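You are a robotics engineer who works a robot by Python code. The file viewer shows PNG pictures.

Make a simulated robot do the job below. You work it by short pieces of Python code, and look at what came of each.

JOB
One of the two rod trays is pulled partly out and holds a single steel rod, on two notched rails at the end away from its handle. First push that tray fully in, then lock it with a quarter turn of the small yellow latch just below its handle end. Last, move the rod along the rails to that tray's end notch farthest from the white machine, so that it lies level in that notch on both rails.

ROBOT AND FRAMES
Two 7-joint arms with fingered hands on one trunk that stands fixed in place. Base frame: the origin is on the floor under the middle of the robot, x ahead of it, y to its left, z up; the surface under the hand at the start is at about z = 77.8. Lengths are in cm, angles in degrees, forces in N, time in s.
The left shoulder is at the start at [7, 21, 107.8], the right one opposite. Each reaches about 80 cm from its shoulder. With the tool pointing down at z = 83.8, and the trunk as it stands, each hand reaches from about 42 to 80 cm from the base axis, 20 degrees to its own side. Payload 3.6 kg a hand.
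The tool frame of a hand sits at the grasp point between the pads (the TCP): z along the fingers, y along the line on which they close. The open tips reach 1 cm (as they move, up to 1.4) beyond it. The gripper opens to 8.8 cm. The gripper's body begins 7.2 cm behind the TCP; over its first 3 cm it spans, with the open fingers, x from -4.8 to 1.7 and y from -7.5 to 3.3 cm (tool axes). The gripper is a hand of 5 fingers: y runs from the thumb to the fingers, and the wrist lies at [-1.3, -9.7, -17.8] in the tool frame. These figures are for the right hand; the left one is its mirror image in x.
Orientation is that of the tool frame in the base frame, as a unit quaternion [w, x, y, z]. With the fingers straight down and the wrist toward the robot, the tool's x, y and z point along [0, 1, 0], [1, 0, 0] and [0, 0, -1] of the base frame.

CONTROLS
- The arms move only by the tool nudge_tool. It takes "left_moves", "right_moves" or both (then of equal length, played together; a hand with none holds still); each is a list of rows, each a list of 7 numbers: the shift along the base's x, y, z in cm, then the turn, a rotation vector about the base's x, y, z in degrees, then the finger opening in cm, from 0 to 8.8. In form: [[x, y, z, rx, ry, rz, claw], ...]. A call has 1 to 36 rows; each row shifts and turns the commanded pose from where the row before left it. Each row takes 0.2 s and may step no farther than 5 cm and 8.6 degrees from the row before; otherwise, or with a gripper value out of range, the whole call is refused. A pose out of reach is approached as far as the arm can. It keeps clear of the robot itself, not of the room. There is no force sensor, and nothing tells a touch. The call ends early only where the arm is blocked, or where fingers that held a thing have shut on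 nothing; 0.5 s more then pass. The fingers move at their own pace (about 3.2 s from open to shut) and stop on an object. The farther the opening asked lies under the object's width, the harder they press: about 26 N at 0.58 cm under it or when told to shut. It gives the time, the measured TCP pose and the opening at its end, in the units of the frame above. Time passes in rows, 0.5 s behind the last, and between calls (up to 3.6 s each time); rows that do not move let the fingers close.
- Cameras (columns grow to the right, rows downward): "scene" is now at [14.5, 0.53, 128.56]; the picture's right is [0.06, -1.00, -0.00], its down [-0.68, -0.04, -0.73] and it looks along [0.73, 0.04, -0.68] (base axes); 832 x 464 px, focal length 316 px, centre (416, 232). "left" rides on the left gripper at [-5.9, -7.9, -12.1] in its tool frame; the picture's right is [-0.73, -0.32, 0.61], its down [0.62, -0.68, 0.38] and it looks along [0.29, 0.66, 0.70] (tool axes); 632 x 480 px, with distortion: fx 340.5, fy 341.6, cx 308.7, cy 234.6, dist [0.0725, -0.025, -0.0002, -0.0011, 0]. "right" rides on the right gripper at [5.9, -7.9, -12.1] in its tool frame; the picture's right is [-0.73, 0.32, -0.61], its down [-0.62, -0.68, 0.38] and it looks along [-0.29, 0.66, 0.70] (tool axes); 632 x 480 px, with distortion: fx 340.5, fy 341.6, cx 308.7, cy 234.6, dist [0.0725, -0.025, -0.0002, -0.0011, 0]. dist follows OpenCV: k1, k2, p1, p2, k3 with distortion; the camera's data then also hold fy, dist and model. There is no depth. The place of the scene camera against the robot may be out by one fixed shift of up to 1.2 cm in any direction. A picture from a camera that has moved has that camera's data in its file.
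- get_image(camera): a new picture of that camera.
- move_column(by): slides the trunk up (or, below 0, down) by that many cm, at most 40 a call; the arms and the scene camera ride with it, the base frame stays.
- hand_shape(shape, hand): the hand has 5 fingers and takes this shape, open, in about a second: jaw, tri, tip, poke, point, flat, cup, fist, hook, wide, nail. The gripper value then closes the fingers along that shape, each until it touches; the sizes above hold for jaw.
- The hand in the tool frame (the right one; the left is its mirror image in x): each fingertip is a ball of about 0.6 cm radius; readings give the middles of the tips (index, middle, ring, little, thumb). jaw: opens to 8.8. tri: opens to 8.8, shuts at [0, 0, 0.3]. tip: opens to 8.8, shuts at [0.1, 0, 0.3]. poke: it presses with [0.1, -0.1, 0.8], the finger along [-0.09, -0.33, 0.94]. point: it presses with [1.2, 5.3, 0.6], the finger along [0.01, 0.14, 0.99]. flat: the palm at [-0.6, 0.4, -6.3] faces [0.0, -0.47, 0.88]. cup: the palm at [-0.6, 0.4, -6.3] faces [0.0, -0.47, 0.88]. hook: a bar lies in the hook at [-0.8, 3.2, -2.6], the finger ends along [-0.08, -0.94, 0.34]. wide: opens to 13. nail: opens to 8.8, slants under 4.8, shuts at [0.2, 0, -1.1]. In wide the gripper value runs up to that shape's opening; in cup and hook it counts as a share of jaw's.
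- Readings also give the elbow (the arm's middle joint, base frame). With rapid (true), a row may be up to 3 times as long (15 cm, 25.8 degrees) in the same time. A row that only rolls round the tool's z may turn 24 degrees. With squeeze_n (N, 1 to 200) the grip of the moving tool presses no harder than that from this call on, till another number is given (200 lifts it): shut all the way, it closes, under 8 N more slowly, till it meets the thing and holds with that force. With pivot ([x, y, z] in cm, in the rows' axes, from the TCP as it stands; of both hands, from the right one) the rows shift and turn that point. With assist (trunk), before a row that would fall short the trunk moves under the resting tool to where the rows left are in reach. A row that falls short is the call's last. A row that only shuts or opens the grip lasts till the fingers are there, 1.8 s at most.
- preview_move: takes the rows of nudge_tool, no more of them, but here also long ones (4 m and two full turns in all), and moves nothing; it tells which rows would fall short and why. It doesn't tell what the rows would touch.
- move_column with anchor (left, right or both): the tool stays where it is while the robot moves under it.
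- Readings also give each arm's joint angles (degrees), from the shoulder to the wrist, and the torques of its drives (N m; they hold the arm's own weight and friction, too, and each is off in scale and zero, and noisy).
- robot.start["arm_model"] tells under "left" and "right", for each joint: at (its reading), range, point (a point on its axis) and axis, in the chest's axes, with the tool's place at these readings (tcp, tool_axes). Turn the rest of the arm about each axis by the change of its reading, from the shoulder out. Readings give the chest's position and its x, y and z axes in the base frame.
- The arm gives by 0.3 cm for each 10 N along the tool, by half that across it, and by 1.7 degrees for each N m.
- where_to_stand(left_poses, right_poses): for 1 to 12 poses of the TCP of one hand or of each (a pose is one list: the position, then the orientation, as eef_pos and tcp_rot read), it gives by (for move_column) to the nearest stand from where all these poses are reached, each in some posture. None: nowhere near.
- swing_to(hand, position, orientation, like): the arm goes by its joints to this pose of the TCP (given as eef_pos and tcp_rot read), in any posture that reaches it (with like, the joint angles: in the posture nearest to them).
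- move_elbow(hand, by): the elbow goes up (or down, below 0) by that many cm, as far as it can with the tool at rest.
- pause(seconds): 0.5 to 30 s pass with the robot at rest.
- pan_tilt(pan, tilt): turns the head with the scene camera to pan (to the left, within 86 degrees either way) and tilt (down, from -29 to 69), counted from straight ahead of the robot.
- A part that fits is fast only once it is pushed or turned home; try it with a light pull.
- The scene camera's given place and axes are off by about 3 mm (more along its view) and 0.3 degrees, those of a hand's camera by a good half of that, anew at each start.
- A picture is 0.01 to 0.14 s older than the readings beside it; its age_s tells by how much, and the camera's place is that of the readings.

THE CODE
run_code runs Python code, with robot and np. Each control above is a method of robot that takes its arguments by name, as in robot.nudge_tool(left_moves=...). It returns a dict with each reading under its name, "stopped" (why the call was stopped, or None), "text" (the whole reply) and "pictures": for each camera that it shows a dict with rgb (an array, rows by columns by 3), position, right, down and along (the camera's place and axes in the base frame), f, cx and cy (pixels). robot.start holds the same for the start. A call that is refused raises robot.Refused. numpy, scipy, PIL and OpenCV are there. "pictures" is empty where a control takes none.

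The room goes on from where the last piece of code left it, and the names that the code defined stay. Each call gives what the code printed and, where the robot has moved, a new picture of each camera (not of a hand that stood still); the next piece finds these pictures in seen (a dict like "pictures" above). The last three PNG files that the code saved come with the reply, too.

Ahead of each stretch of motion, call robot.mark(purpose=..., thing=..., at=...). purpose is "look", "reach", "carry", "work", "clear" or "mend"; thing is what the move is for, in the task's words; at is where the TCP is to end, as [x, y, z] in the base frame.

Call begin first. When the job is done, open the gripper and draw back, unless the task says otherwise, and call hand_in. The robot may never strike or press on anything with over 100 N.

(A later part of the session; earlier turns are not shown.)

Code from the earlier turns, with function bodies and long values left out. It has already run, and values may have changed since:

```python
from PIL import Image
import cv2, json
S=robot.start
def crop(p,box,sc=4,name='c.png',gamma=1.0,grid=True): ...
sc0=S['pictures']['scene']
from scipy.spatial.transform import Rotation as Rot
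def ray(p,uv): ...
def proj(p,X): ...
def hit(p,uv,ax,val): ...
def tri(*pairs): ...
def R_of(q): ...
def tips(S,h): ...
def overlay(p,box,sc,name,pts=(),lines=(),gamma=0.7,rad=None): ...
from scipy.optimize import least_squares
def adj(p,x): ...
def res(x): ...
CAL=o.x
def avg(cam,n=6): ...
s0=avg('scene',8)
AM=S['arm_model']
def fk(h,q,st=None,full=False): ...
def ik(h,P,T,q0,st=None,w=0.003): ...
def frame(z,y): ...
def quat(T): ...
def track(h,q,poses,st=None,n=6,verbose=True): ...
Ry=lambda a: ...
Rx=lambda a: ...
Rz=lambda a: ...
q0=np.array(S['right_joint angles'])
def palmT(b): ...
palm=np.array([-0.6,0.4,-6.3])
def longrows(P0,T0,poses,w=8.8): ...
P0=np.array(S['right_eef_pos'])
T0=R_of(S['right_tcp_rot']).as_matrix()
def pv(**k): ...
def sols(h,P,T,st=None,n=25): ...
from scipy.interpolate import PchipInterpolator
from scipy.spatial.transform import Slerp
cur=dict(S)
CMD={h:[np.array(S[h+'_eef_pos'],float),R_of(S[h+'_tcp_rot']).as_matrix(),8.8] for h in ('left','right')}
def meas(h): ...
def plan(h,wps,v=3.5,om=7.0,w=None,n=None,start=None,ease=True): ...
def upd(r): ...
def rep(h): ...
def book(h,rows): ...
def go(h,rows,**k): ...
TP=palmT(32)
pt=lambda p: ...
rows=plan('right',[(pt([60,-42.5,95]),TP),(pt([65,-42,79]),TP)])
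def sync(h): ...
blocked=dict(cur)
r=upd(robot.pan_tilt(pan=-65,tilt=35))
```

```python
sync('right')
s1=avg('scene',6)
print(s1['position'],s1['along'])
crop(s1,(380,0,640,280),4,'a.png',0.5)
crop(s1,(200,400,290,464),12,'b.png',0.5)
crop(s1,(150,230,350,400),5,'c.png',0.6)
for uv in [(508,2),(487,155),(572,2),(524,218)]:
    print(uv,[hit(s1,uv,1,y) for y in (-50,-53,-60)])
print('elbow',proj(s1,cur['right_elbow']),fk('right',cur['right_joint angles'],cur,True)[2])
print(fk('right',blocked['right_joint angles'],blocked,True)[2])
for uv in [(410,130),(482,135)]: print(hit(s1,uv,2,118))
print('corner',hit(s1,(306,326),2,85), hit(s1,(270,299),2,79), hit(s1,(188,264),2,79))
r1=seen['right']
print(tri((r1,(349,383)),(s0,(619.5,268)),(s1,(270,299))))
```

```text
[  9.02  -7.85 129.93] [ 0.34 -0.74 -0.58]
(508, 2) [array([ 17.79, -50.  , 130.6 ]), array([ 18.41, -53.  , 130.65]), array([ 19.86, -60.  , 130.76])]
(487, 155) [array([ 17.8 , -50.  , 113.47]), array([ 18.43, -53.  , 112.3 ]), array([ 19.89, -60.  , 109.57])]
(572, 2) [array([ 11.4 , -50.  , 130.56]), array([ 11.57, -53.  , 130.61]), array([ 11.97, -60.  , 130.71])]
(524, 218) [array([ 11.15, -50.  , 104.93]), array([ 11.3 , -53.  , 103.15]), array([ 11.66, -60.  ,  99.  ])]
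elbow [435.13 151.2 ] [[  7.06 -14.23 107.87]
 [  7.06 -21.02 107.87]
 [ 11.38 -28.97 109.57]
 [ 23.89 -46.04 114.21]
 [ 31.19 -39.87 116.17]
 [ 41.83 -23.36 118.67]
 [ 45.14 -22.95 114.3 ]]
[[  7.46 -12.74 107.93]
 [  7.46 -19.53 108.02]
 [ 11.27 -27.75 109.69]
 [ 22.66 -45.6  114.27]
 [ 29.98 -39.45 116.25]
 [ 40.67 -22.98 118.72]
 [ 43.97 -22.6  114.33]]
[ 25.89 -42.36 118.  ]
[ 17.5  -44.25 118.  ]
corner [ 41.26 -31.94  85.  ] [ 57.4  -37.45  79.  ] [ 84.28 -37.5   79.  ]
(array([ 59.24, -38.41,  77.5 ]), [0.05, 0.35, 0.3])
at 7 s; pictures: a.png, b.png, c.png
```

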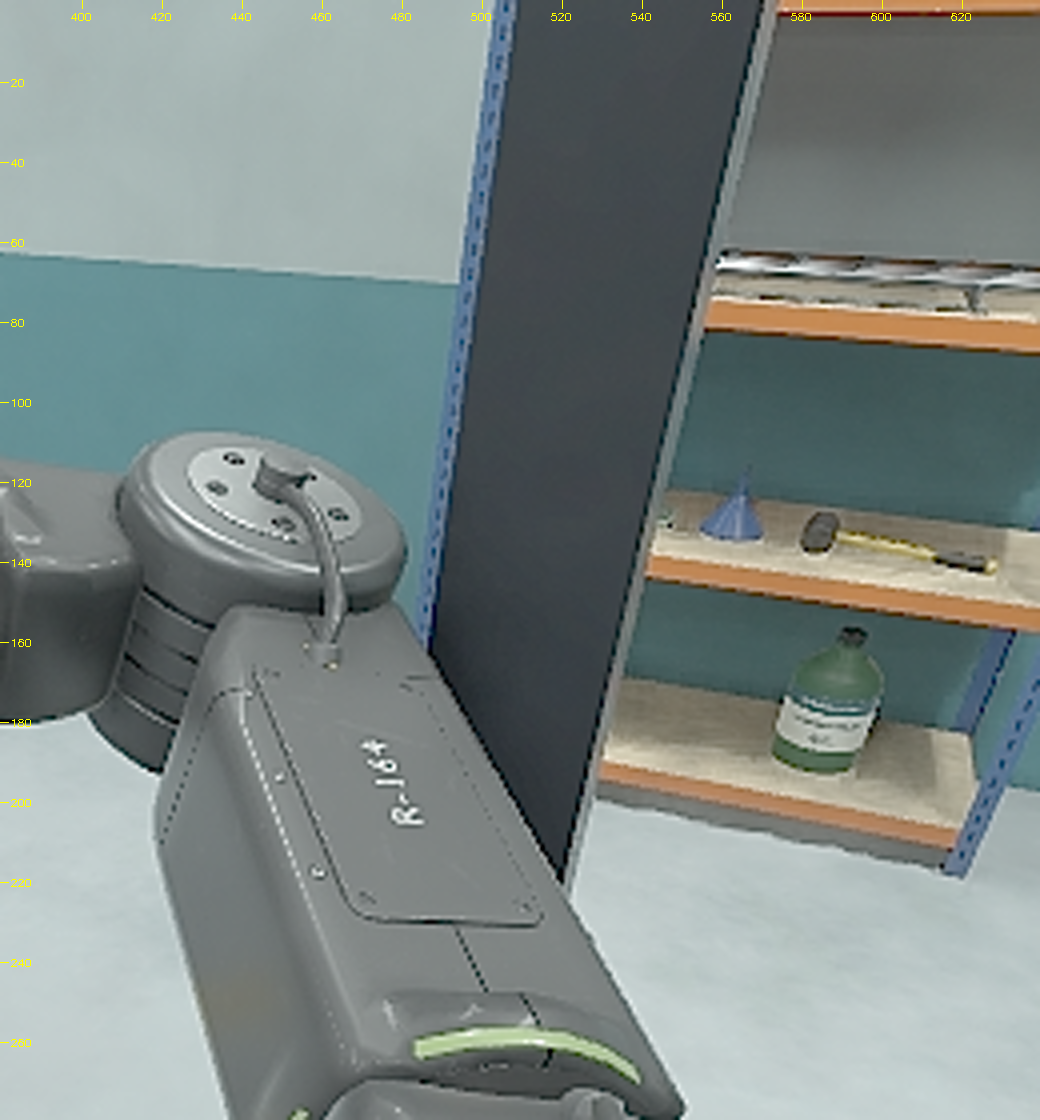

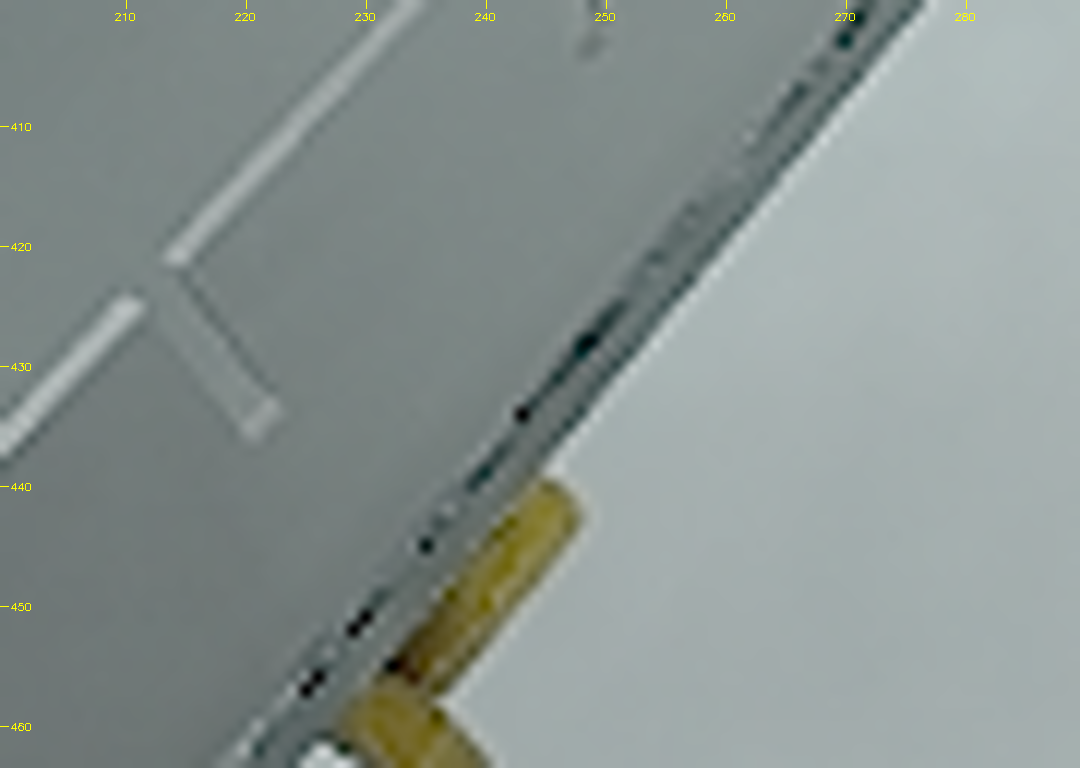

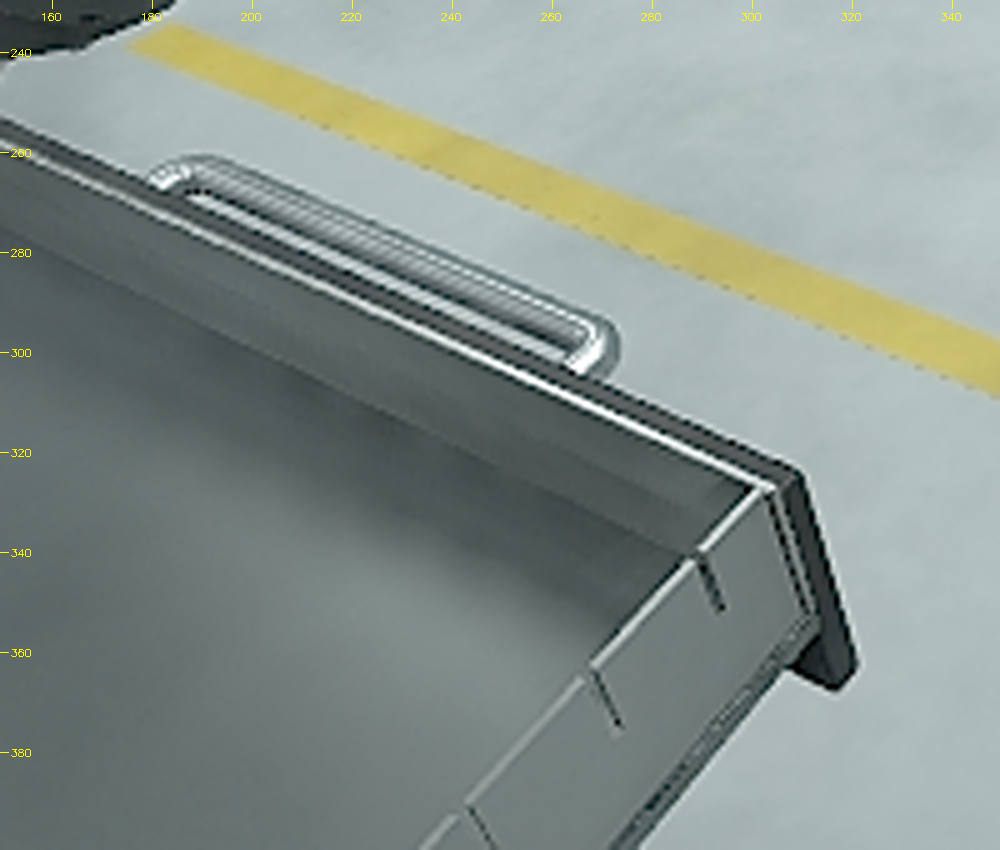

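```python
B0=np.array([sc0['right'],sc0['down'],sc0['along']])
SH=B0@CAL[:3]
def fix(p):
    B=np.array([p['right'],p['down'],p['along']])
    return adj(p,np.concatenate([B.T@SH,CAL[3:]]))
def avg(cam,n=6):
    ps=[robot.get_image(camera=cam)['pictures'][cam] for i in range(n)]
    p=dict(ps[-1]);p['rgb']=np.mean([q['rgb'].astype(float) for q in ps],0)
    return fix(p) if cam=='scene' else p
s1b=s1;s1=avg('scene',4);r1=avg('right',4)
for s in (s1b,s1):
    print('corner',tri((s0,(639,321)),(s,(303,327))),'slot',tri((s0,(619,320)),(s,(289.5,340.5))),'plate bottom',tri((s0,(613,360)),(s,(321,363))))
    print('handle',tri((r1,(349,383)),(s0,(619.5,268)),(s,(269.5,297))),'wing',tri((s0,(516.5,345.3)),(s,(248,442.5))))
overlay(r1,(300,230,400,400),6,'a.png',lines=[([58.4,-37.5,79],[85.7,-37.5,79]),([58.4,-37.5,79],[58.4,-32.5,79])])
overlay(s1,(60,220,300,320),5,'b.png',pts=tips(cur,'right'),lines=[([58.4,-37.5,79],[85.7,-37.5,79]),([58.4,-37.5,79],[58.4,-32.5,79])])
def dpost(p):
    return np.hypot(max(12.3-p[0],0,p[0]-19.5),max(-57-p[1],0,p[1]+49.5))
WR=np.array([-1.3,-9.7,-17.8])
def worst(P,T,st=None):
    st=st or cur
    sh=np.array(st['chest position'])+[6.7,-21.02,0];W=P+T@WR
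    L1,L2=30.8,29.3;d=np.linalg.norm(W-sh);u=(W-sh)/d
    a=(L1*L1-L2*L2+d*d)/(2*d);r=np.sqrt(max(L1*L1-a*a,0));e1=np.cross(u,[0,0,1]);e1/=np.linalg.norm(e1);e2=np.cross(u,e1)
    return round(min(dpost(sh+a*u+r*(np.cos(t)*e1+np.sin(t)*e2)) for t in np.linspace(0,6.283,72)),1),round(d,1)
def along(h,rows):
    P,T=CMD[h][0].copy(),CMD[h][1].copy();out=[]
    for r in rows:
        P=P+r[:3];T=Rot.from_rotvec(np.radians(r[3:6])).as_matrix()@T;out.append((P,T))
    return out
print('now',worst(*meas('right')),dpost(cur['right_elbow']),'start',dpost(S['right_elbow']),'blocked',dpost(blocked['right_elbow']))
def mix(A,B,s): return Rot.from_rotvec(s*Rot.from_matrix(B@A.T).as_rotvec()).as_matrix()@A
Tc=CMD['right'][1]
rows=plan('right',[([63,-20.5,101],mix(Tc,TP,0.15)),([70,-29,99],mix(Tc,TP,0.65)),(pt([68,-42,91]),TP),(pt([65.5,-42,79]),TP)],v=3)
print(len(rows),pv(right_moves=rows))
for P,T in along('right',rows): print(P,worst(P,T),(P+np.array(cur['right_fingertips'])@T.T)[[1,3]].round(0).tolist())
```

```text
corner (array([ 43.44, -32.85,  82.76]), [0.19, 0.19]) slot (array([ 43.1 , -29.3 ,  83.37]), [0.15, 0.15]) plate bottom (array([ 43.34, -34.29,  69.32]), [0.11, 0.11])
handle (array([ 59.15, -38.32,  77.85]), [0.16, 0.21, 0.22]) wing (array([ 47.49, -17.67,  65.21]), [0.1, 0.1])
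corner (array([ 42.78, -31.8 ,  84.6 ]), [0.27, 0.27]) slot (array([ 42.54, -28.47,  85.06]), [0.32, 0.32]) plate bottom (array([ 42.72, -33.21,  71.64]), [0.39, 0.39])
handle (array([ 58.6 , -37.57,  79.1 ]), [0.17, 0.26, 0.41]) wing (array([ 47.21, -17.44,  66.78]), [0.43, 0.43])
now (np.float64(5.3), np.float64(36.7)) 5.652654243804409 start 6.906352148565838 blocked 3.4724775017269733
20 every row is in reach
[ 53.11 -20.13 101.04] (np.float64(5.9), np.float64(37.9)) [[62.0, -22.0, 102.0], [59.0, -26.0, 103.0]]
[ 55.71 -20.17 101.04] (np.float64(7.4), np.float64(40.3)) [[64.0, -22.0, 102.0], [61.0, -26.0, 103.0]]
[ 58.88 -20.25 101.03] (np.float64(9.3), np.float64(43.3)) [[67.0, -23.0, 102.0], [65.0, -26.0, 103.0]]
[ 61.52 -20.38 101.01] (np.float64(10.9), np.float64(45.8)) [[70.0, -23.0, 102.0], [67.0, -27.0, 102.0]]
[ 63.47 -20.57 100.99] (np.float64(12.0), np.float64(47.6)) [[72.0, -23.0, 102.0], [69.0, -27.0, 102.0]]
[ 65.13 -21.29 100.88] (np.float64(12.3), np.float64(49.0)) [[73.0, -25.0, 101.0], [70.0, -28.0, 101.0]]
[ 66.65 -22.56 100.66] (np.float64(12.3), np.float64(50.4)) [[75.0, -26.0, 100.0], [71.0, -30.0, 100.0]]
[ 67.97 -24.19 100.34] (np.float64(12.2), np.float64(51.6)) [[76.0, -29.0, 100.0], [72.0, -31.0, 99.0]]
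[ 69.02 -26.01  99.92] (np.float64(11.9), np.float64(52.6)) [[76.0, -31.0, 99.0], [73.0, -33.0, 98.0]]
[ 69.74 -27.82  99.41] (np.float64(11.5), np.float64(53.4)) [[77.0, -33.0, 98.0], [73.0, -35.0, 97.0]]
[ 70.06 -29.5   98.77] (np.float64(10.8), np.float64(53.8)) [[77.0, -35.0, 96.0], [73.0, -37.0, 95.0]]
[ 70.26 -31.62  97.28] (np.float64(10.0), np.float64(54.3)) [[77.0, -37.0, 94.0], [72.0, -38.0, 93.0]]
[ 70.41 -33.89  95.02] (np.float64(9.4), np.float64(55.0)) [[77.0, -39.0, 92.0], [72.0, -40.0, 90.0]]
[ 70.51 -35.64  92.41] (np.float64(9.1), np.float64(55.7)) [[76.0, -41.0, 88.0], [72.0, -42.0, 87.0]]
[ 70.53 -36.25  89.85] (np.float64(9.0), np.float64(56.1)) [[76.0, -42.0, 85.0], [72.0, -42.0, 84.0]]
[ 70.31 -36.25  87.29] (np.float64(9.3), np.float64(56.4)) [[76.0, -42.0, 83.0], [71.0, -42.0, 81.0]]
[ 69.79 -36.25  84.52] (np.float64(9.4), np.float64(56.6)) [[75.0, -42.0, 80.0], [71.0, -42.0, 78.0]]
[ 69.03 -36.25  81.57] (np.float64(9.4), np.float64(56.9)) [[74.0, -42.0, 77.0], [70.0, -42.0, 75.0]]
[ 68.37 -36.25  79.24] (np.float64(9.5), np.float64(57.1)) [[74.0, -42.0, 75.0], [69.0, -42.0, 73.0]]
[ 68.04 -36.25  78.12] (np.float64(9.6), np.float64(57.3)) [[73.0, -42.0, 74.0], [69.0, -42.0, 72.0]]
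at 7 s; pictures: scene, a.png, b.png
```

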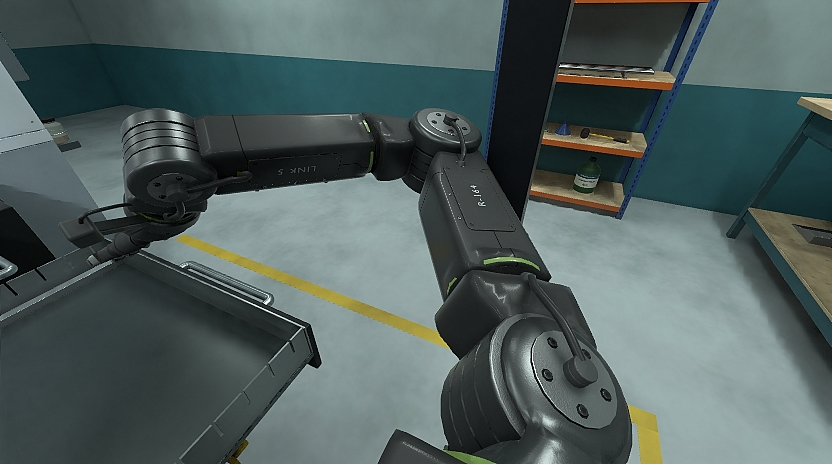

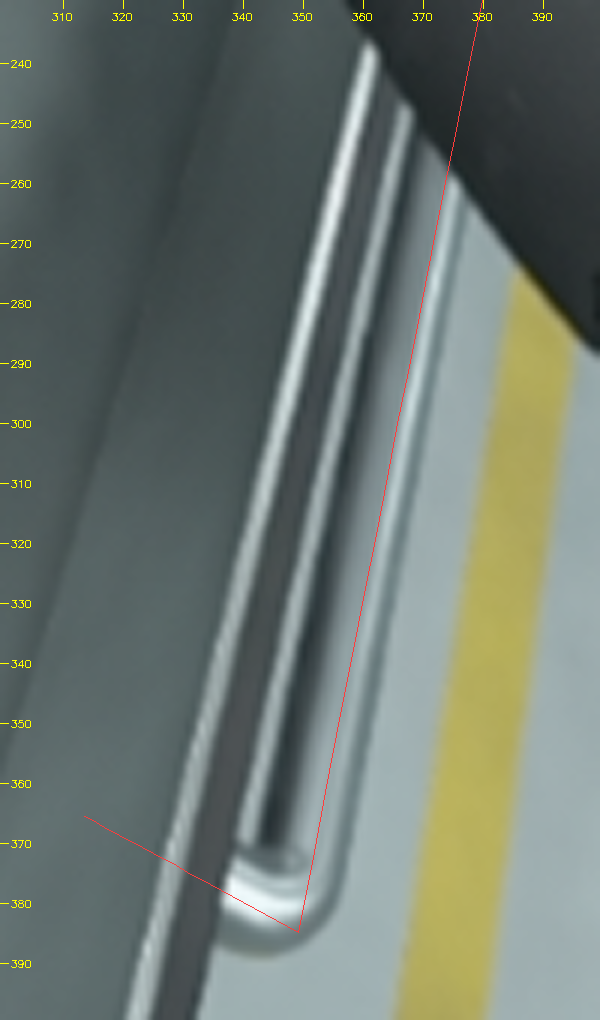

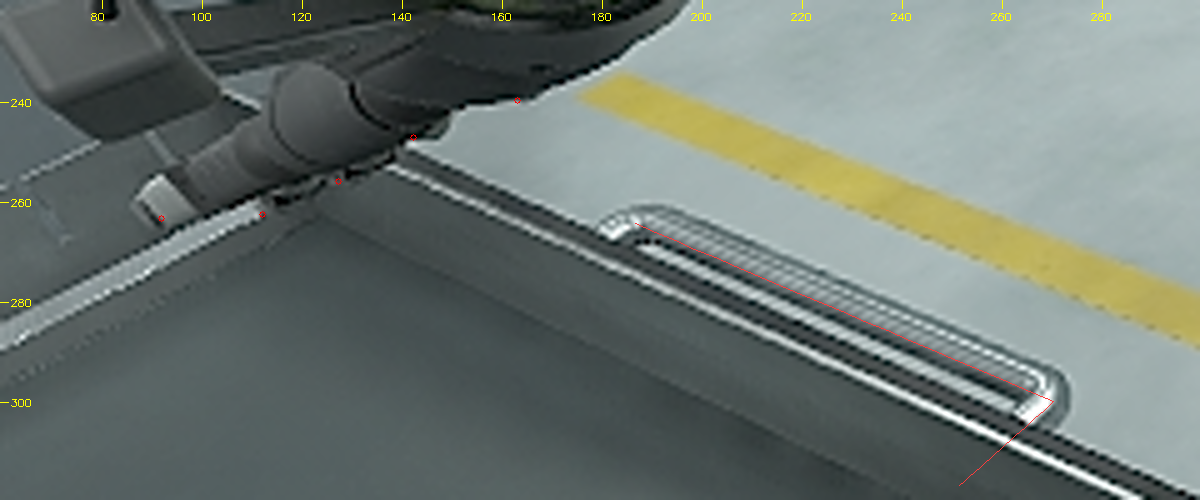

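```python
def go(h,rows,**k):
    r=upd(robot.nudge_tool(**{h+'_moves':rows},**k));book(h,rows);rep(h)
    if r['stopped']: sync(h)
    if h=='right': print('  post clearance',round(dpost(cur['right_elbow']),1))
    return r
robot.mark(purpose='reach',thing='handle of the pulled-out rod tray',at=pt([65.5,-42,79]).tolist())
go('right',rows)
```

```text
right t 11.8 stopped None pos [ 67.98 -36.26  78.14] err [-0.06 -0.01  0.02] rot err [ 0.04 -0.17  0.31] w 0.02
  q [52.5, 48.6, -61.3, 47.5, -44.1, 33.2, -151.9] tau [11.51, 5.95, 4.0, 1.41, 0.23, -0.22, 0.07] elbow [25.53, -42.16, 95.31] chest [0.33, -0.06, 107.75]
  post clearance 9.5
at 12 s; pictures: scene, right
```

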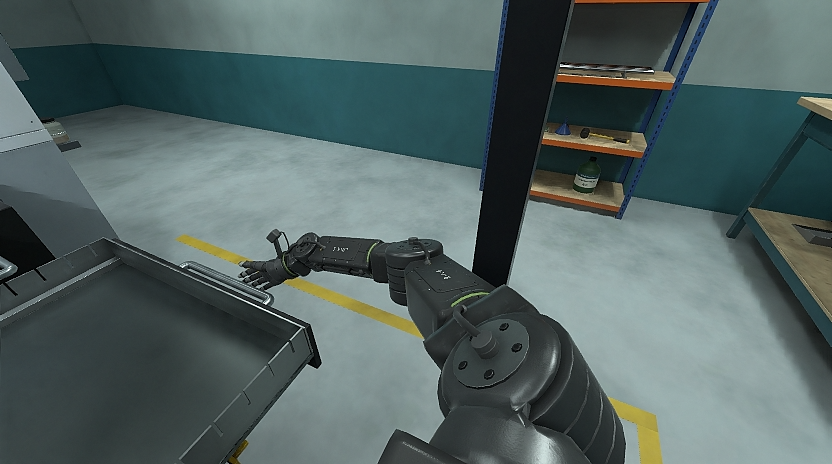

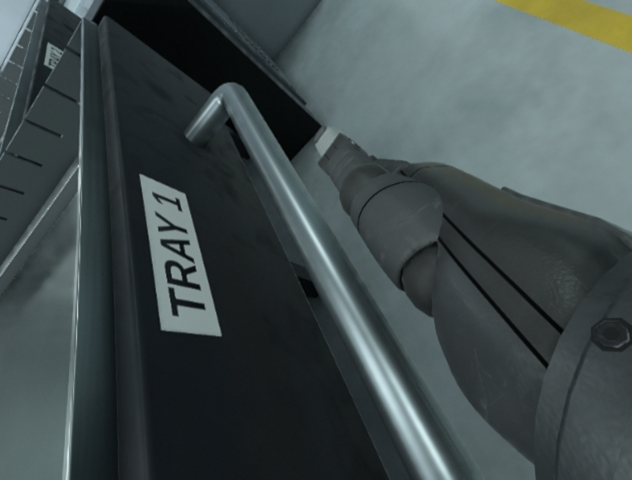

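```python
s2=avg('scene',3)
for uv in [(508,2),(473,272),(571,2),(508,281)]: print(uv,hit(s2,uv,1,-49.5))
robot.mark(purpose='look',thing='the pulled-out tray and its latch',at=CMD['right'][0].tolist())
upd(robot.pan_tilt(pan=3.4,tilt=43))
s3=avg('scene',4);r3=avg('right',4)
def plane(p,a,b):
    o,d1=ray(p,a);_,d2=ray(p,b);n=np.cross(d1,d2);n/=np.linalg.norm(n);return n,n@o
def xline(*pairs):
    A=[];b=[]
    for p,uv in pairs:
        o,d=ray(p,uv);n=np.array([d[2],-d[1]]);n/=np.linalg.norm(n);A.append(n);b.append(n@o[1:])
    x=np.linalg.lstsq(np.array(A),np.array(b),rcond=None)[0];return x,np.array(A)@x-b
print(xline((r3,(448,478)),(r3,(335,275)),(r3,(236,100)),(r1,(356,340)),(s1,(230,279))))
overlay(r3,(0,0,632,480),2,'a.png',lines=[([58.4,-37.5,79],[85.7,-37.5,79]),([42,-32.4,84.4],[102,-32.4,84.4]),([42,-32.4,72.6],[102,-32.4,72.6]),([42,-31.2,85],[103.8,-31.2,85])],gamma=0.6)
overlay(s3,(520,160,760,380),5,'b.png',pts=tips(cur,'right'))
rep('right')
```

```text
(508, 2) [ 18.92 -49.5  130.51]
(473, 272) [ 18.59 -49.5   92.46]
(571, 2) [ 12.75 -49.5  130.48]
(508, 281) [ 12.58 -49.5   92.76]
(array([-38.36,  78.06]), array([-0.01, -0.02,  0.04,  0.46, -0.47]))
Traceback (most recent call last):
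  File "code15", line 15, in <module>
    overlay(r3,(0,0,632,480),2,'a.png',lines=[([58.4,-37.5,79],[85.7,-37.5,79]),([42,-32.4,84.4],[102,-32.4,84.4]),([42,-32.4,72.6],[102,-32.4,72.6]),([42,-31.2,85],[103.8,-31.2,85])],gamma=0.6)
    ~~~~~~~^^^^^^^^^^^^^^^^^^^^^^^^^^^^^^^^^^^^^^^^^^^^^^^^^^^^^^^^^^^^^^^^^^^^^^^^^^^^^^^^^^^^^^^^^^^^^^^^^^^^^^^^^^^^^^^^^^^^^^^^^^^^^^^^^^^^^^^^^^^^^^^^^^^^^^^^^^^^^^^^^^^^^^^^^^^^^^^^^^^^^^^
  File "code4", line 13, in overlay
    for i in range(19): cv2.line(c,f(P[i]),f(P[i+1]),(255,60,60),1)
                        ~~~~~~~~^^^^^^^^^^^^^^^^^^^^^^^^^^^^^^^^^^^
cv2.error: OpenCV(4.12.0) :-1: error: (-5:Bad argument) in function 'line'
> Overload resolution failed:
>  - Can't parse 'pt2'. Sequence item with index 0 has a wrong type
>  - Can't parse 'pt2'. Sequence item with index 0 has a wrong type
at 14 s; pictures: scene, a.png
```

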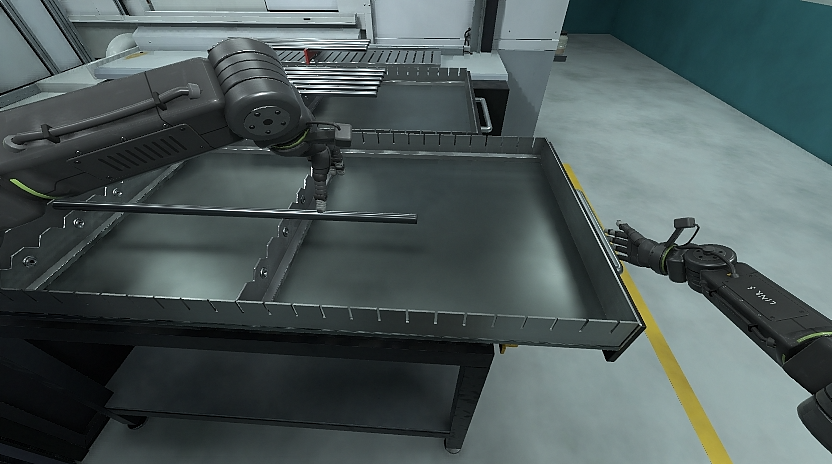

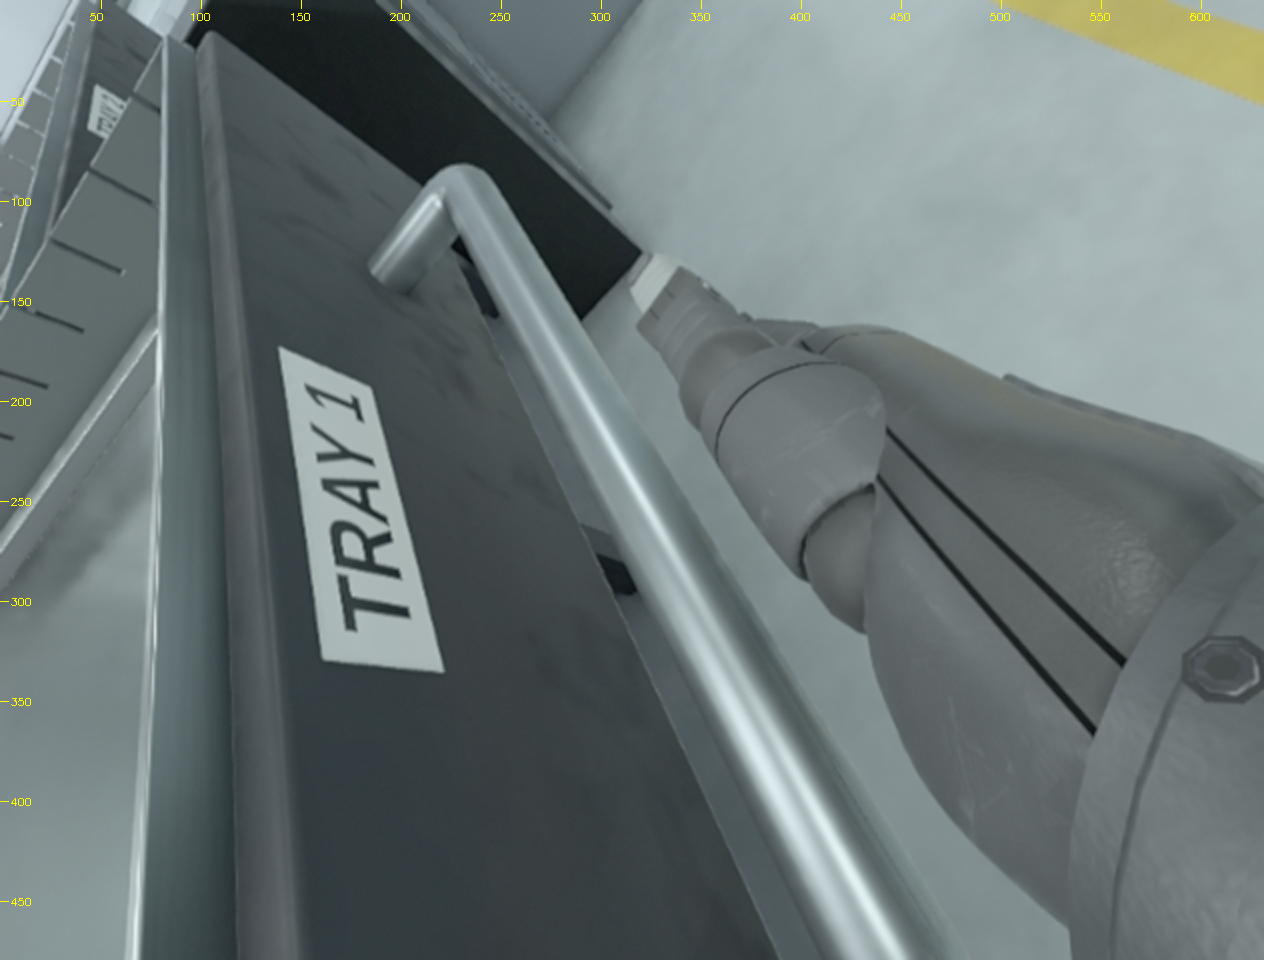

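```python
def overlay(p,box,sc,name,pts=(),lines=(),gamma=0.7,rad=None):
    crop(p,box,sc,name,gamma)
    c=np.array(Image.open(name));x0,y0=box[:2]
    f=lambda uv:(int(round((uv[0]-x0+.5)*sc)),int(round((uv[1]-y0+.5)*sc)))
    def ok(X):
        d=np.array(X)-p['position'];return d@p['along']>0.5*np.linalg.norm(d)
    for X in pts:
        if not ok(X): continue
        r=3 if rad is None else int(rad*p['f']/np.dot(np.array(X)-p['position'],p['along'])*sc)
        cv2.circle(c,f(proj(p,X)),r,(255,0,0),1)
    for a,b in lines:
        X=np.linspace(a,b,30);P=proj(p,X)
        for i in range(29):
            if ok(X[i]) and ok(X[i+1]): cv2.line(c,f(P[i]),f(P[i+1]),(255,60,60),1)
    Image.fromarray(c).save(name)
rows=[[0.4,0.4,-0.45,0,0,0,8.8],[0.4,0.6,-0.45,0,0,0,8.8]]+[[0,d,0,0,0,0,8.8] for d in [0.6,0.6,0.6,0.8,1.0]+[1.2]*11+[0.9,0.6,0.3]]
A=along('right',rows);print(A[-1][0],min(worst(*a)[0] for a in A),pv(right_moves=rows))
if min(worst(*a)[0] for a in A)>7.5:
    robot.mark(purpose='work',thing='push the rod tray fully in',at=A[-1][0].tolist())
    go('right',rows)
```

```text
[ 68.84 -16.65  77.22] 10.3 every row is in reach
right t 18.4 stopped None pos [ 68.44 -17.35  77.16] err [-0.4  -0.7  -0.06] rot err [ 0.06 -0.31  0.73] w 8.07
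  q [75.2, 41.5, -109.7, 71.3, -51.0, -4.1, -114.8] tau [14.34, -6.39, 6.81, 5.41, -0.09, 0.08, 0.2] elbow [30.93, -39.36, 100.5] chest [0.38, -0.3, 107.83]
  post clearance 15.3
at 18 s; pictures: scene, right
```

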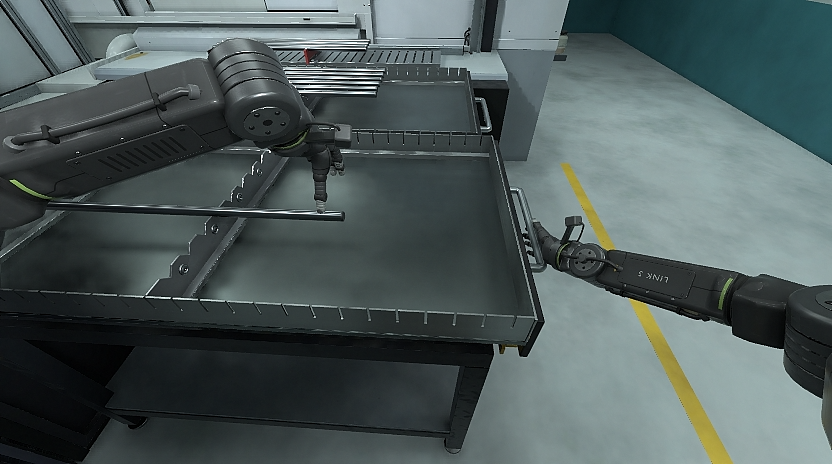

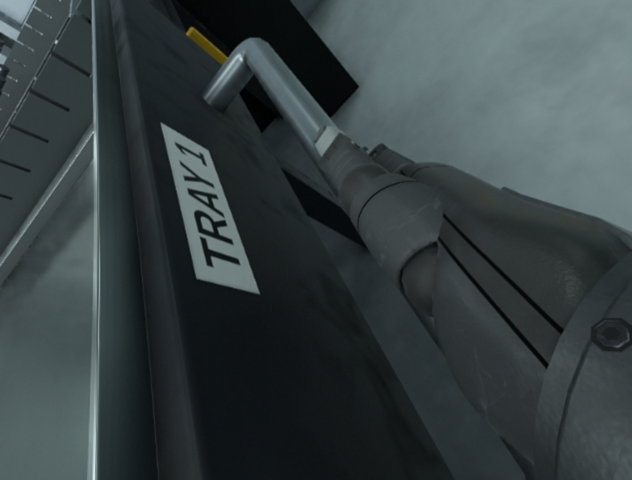

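```python
print(cur['right_fingertips'])
s4=avg('scene',4);r4=avg('right',4)
crop(s4,(470,290,570,380),10,'a.png',0.5)
crop(s4,(450,110,610,290),6,'b.png',0.6)
crop(r4,(0,0,400,220),3,'c.png',0.6)
def jac(h,q,st):
    P,_=fk(h,q,st);return np.array([(fk(h,np.array(q)+0.01*np.eye(7)[i],st)[0]-P)/np.radians(0.01)/100 for i in range(7)]).T
print(jac('right',cur['right_joint angles'],cur))
print(hit(s4,(343.5,216),2,85.37),hit(s4,(536,317),2,85),hit(s4,(493,135),2,85))
```

```text
[[1.08, 7.9, -2.0], [-0.91, 8.62, -1.29], [-2.72, 8.22, -2.04], [-4.63, 6.54, -3.21], [3.41, 4.73, -3.99]]
[[ 0.3   0.04  0.21 -0.25  0.02 -0.13  0.02]
 [-0.   -0.67  0.1   0.42 -0.02  0.07 -0.01]
 [ 0.61 -0.01  0.43  0.01  0.01 -0.14  0.02]]
[64.36 19.87 85.37] [ 42.24 -15.7   85.  ] [104.39 -16.29  85.  ]
at 18 s; pictures: a.png, b.png, c.png
```

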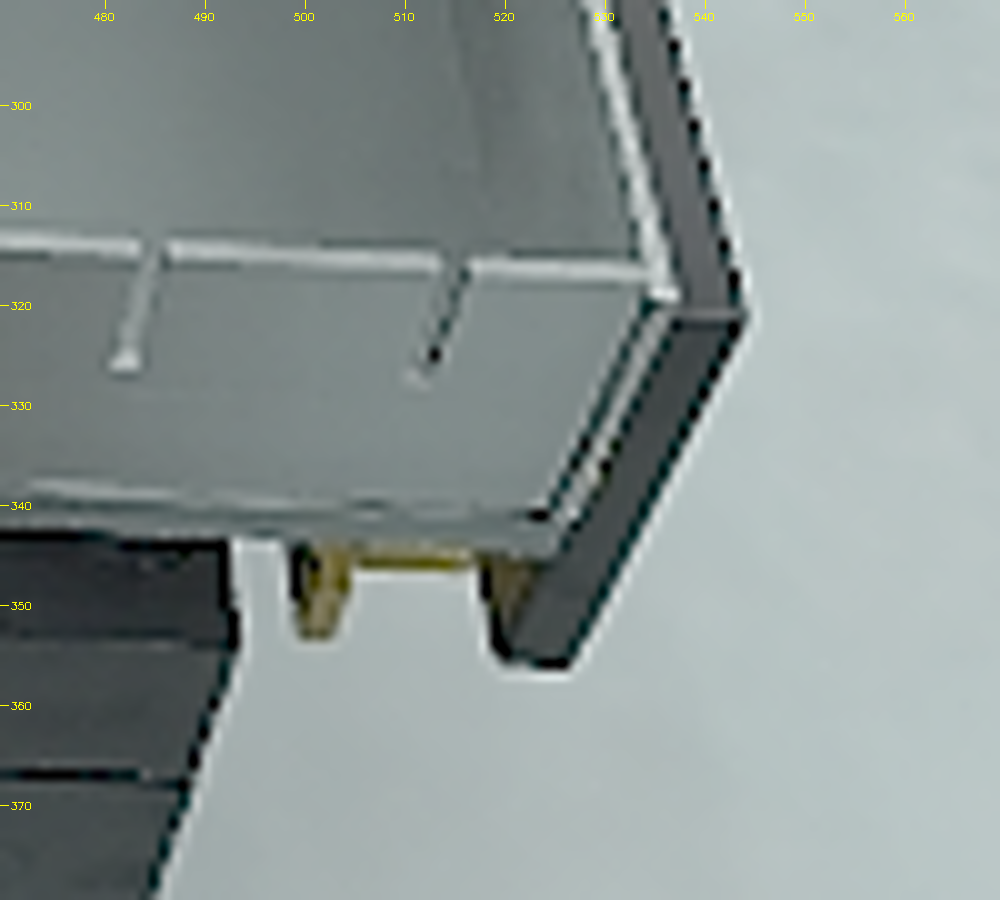

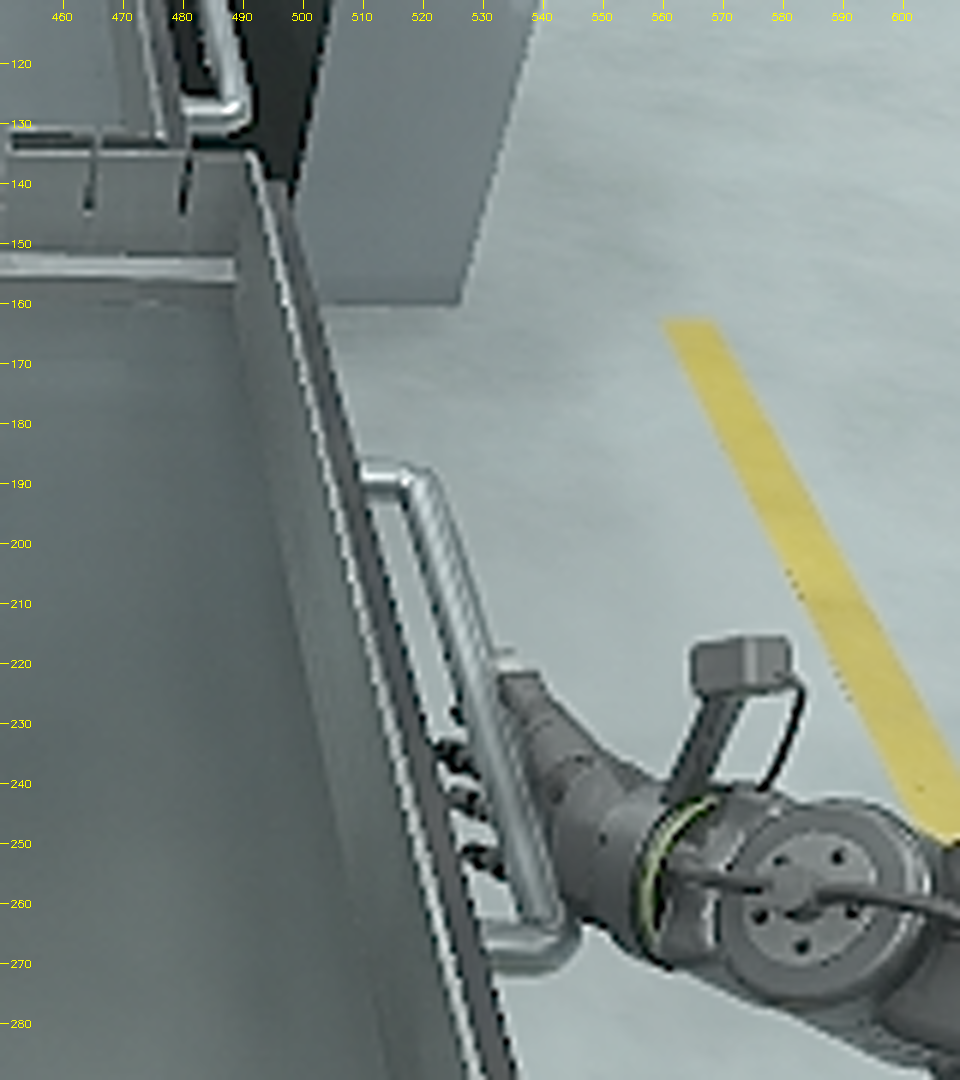

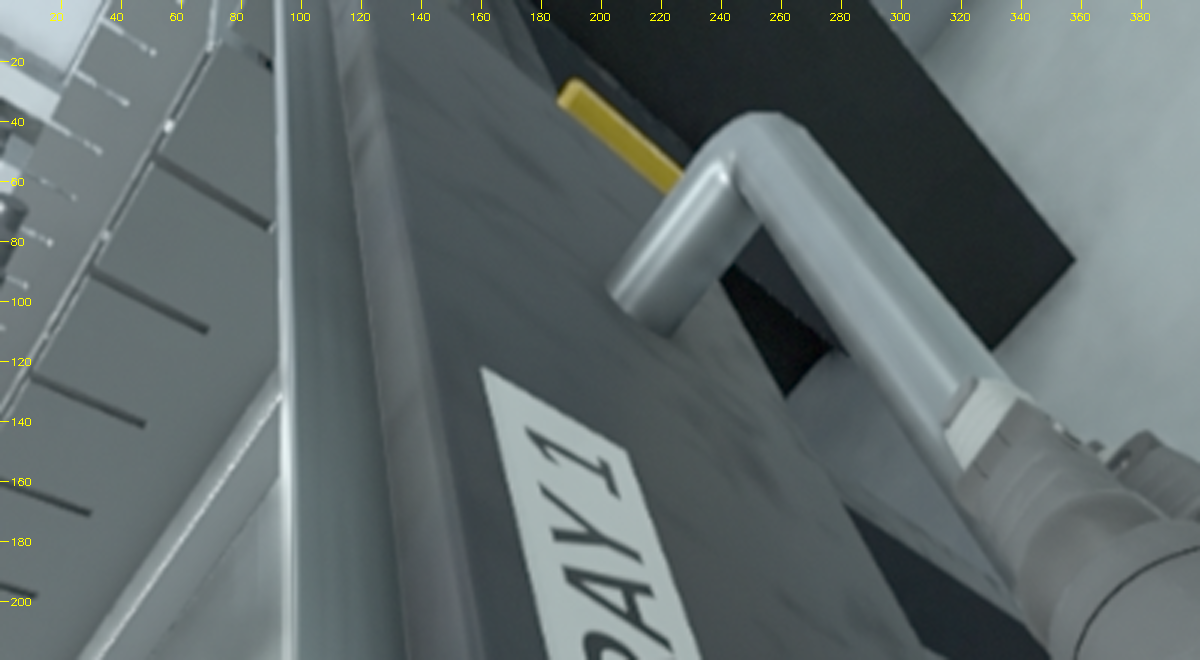

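```python
rows=[[0,d,0,0,0,0,8.8] for d in [0.4,0.7,0.8,0.8,0.6,0.4,0.3]]
robot.mark(purpose='work',thing='push the rod tray fully in',at=along('right',rows)[-1][0].tolist())
go('right',rows)
s5=avg('scene',4);r5=avg('right',4)
crop(s5,(470,290,570,380),10,'a.png',0.5)
crop(s5,(430,100,530,170),10,'b.png',0.6)
crop(r5,(0,0,400,220),3,'c.png',0.6)
```

```text
right t 20.4 stopped None pos [ 68.58 -13.38  77.05] err [-0.26 -0.73 -0.17] rot err [ 0.09  0.05 -0.11] w 0.0
  q [82.6, 34.5, -123.4, 72.8, -39.7, -12.2, -114.7] tau [14.37, -7.71, 6.82, 4.4, -0.8, 0.57, -0.15] elbow [33.16, -36.33, 102.81] chest [0.37, -0.29, 107.83]
  post clearance 19.0
at 20 s; pictures: scene, right, a.png, b.png, c.png
```

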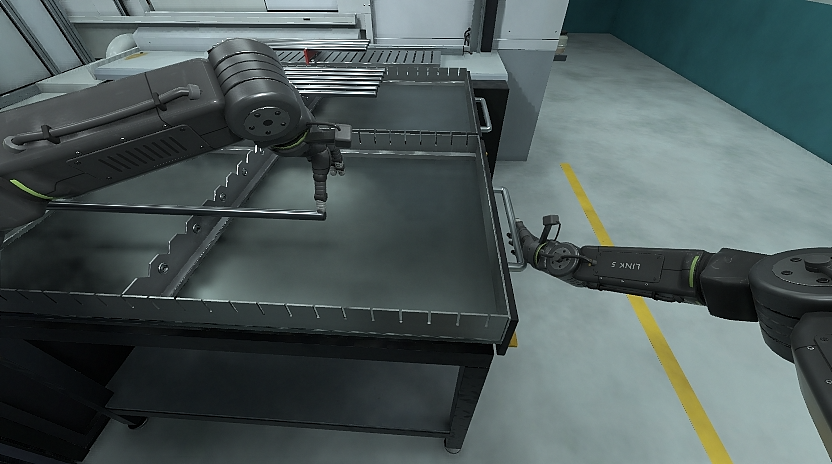

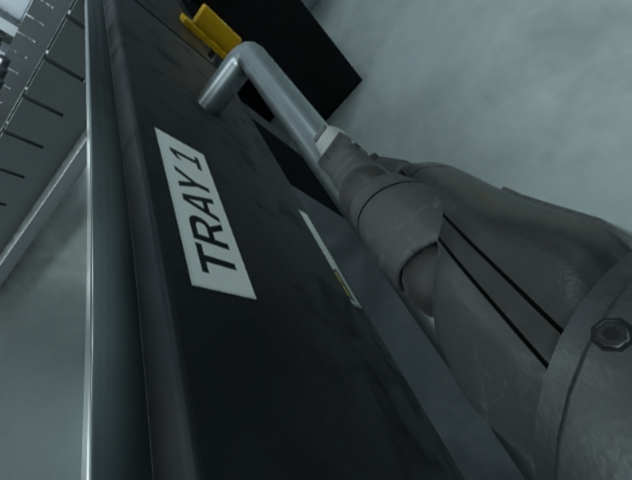

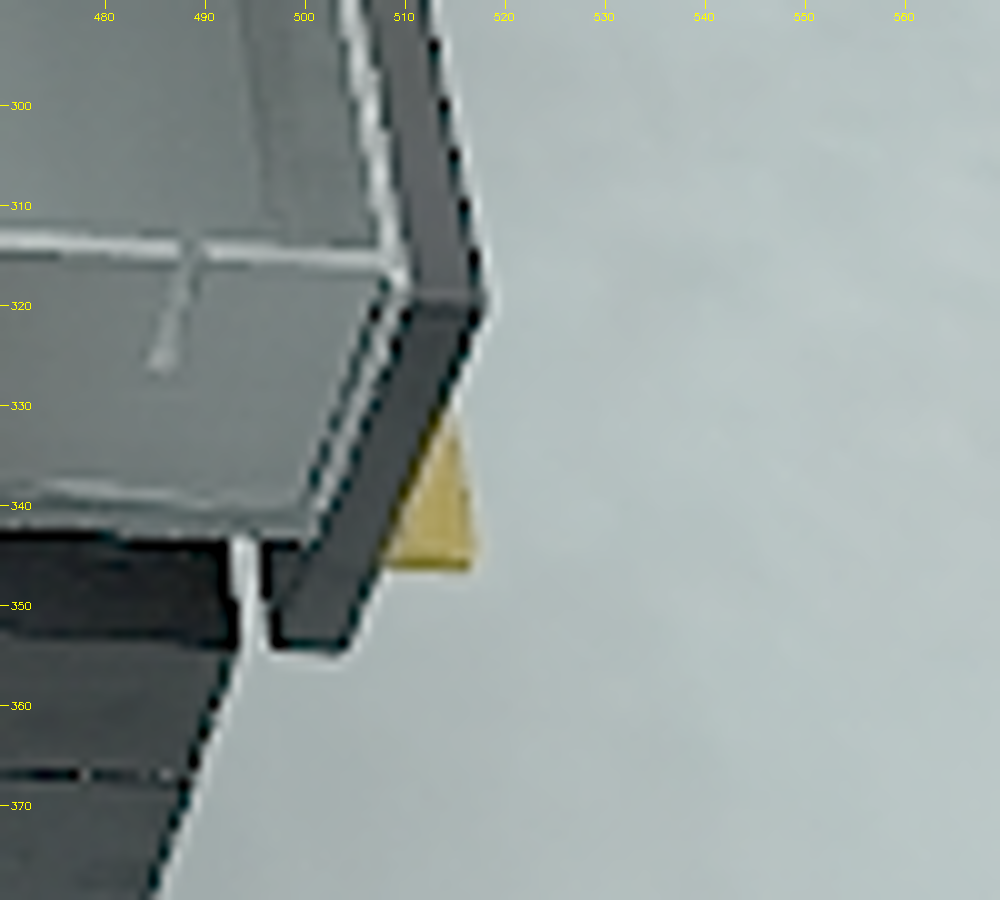

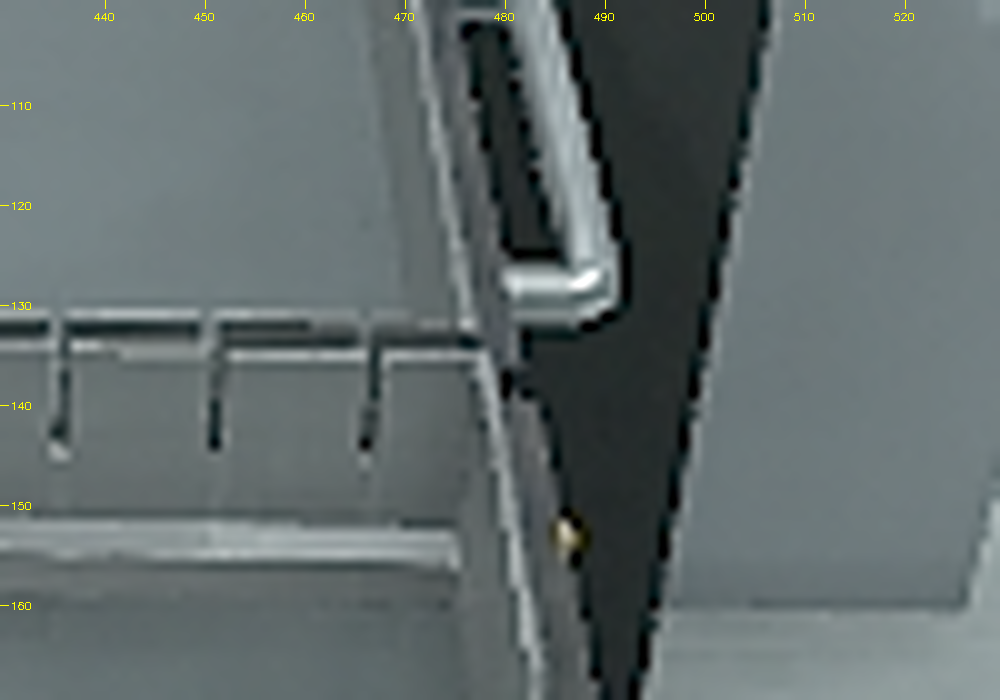

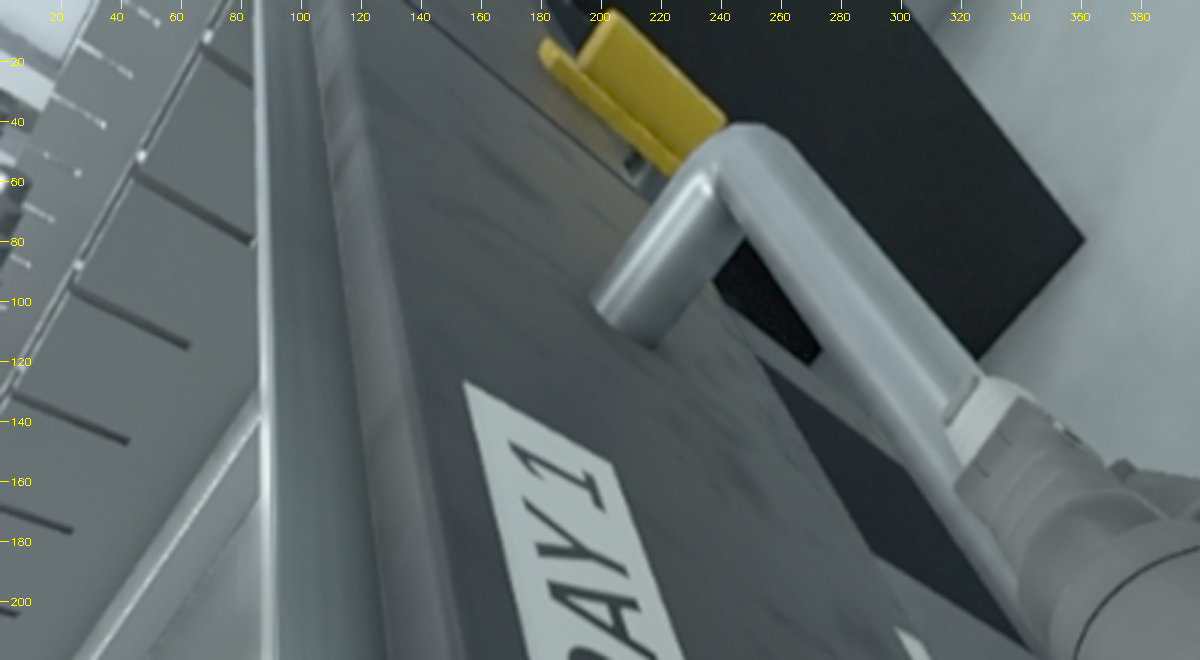

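```python
rows=[[0,d,0,0,0,0,8.8] for d in [0.2,0.2,0.2]]
robot.mark(purpose='work',thing='press the rod tray home',at=along('right',rows)[-1][0].tolist())
go('right',rows)
s6=avg('scene',4);r6=avg('right',4)
crop(s6,(470,290,570,380),10,'a.png',0.5)
crop(s6,(430,100,530,170),10,'b.png',0.6)
crop(r6,(160,0,280,80),10,'c.png',0.6)
```

```text
right t 21.7 stopped None pos [ 68.53 -12.86  77.31] err [-0.31 -0.81  0.09] rot err [ 0.05 -0.21  0.61] w 0.0
  q [82.2, 34.3, -122.6, 72.7, -40.6, -12.0, -114.7] tau [14.33, -7.91, 8.01, 4.3, -0.52, 0.34, 0.21] elbow [33.11, -36.28, 102.56] chest [0.34, -0.33, 107.83]
  post clearance 19.0
at 22 s; pictures: scene, right, a.png, b.png, c.png
```

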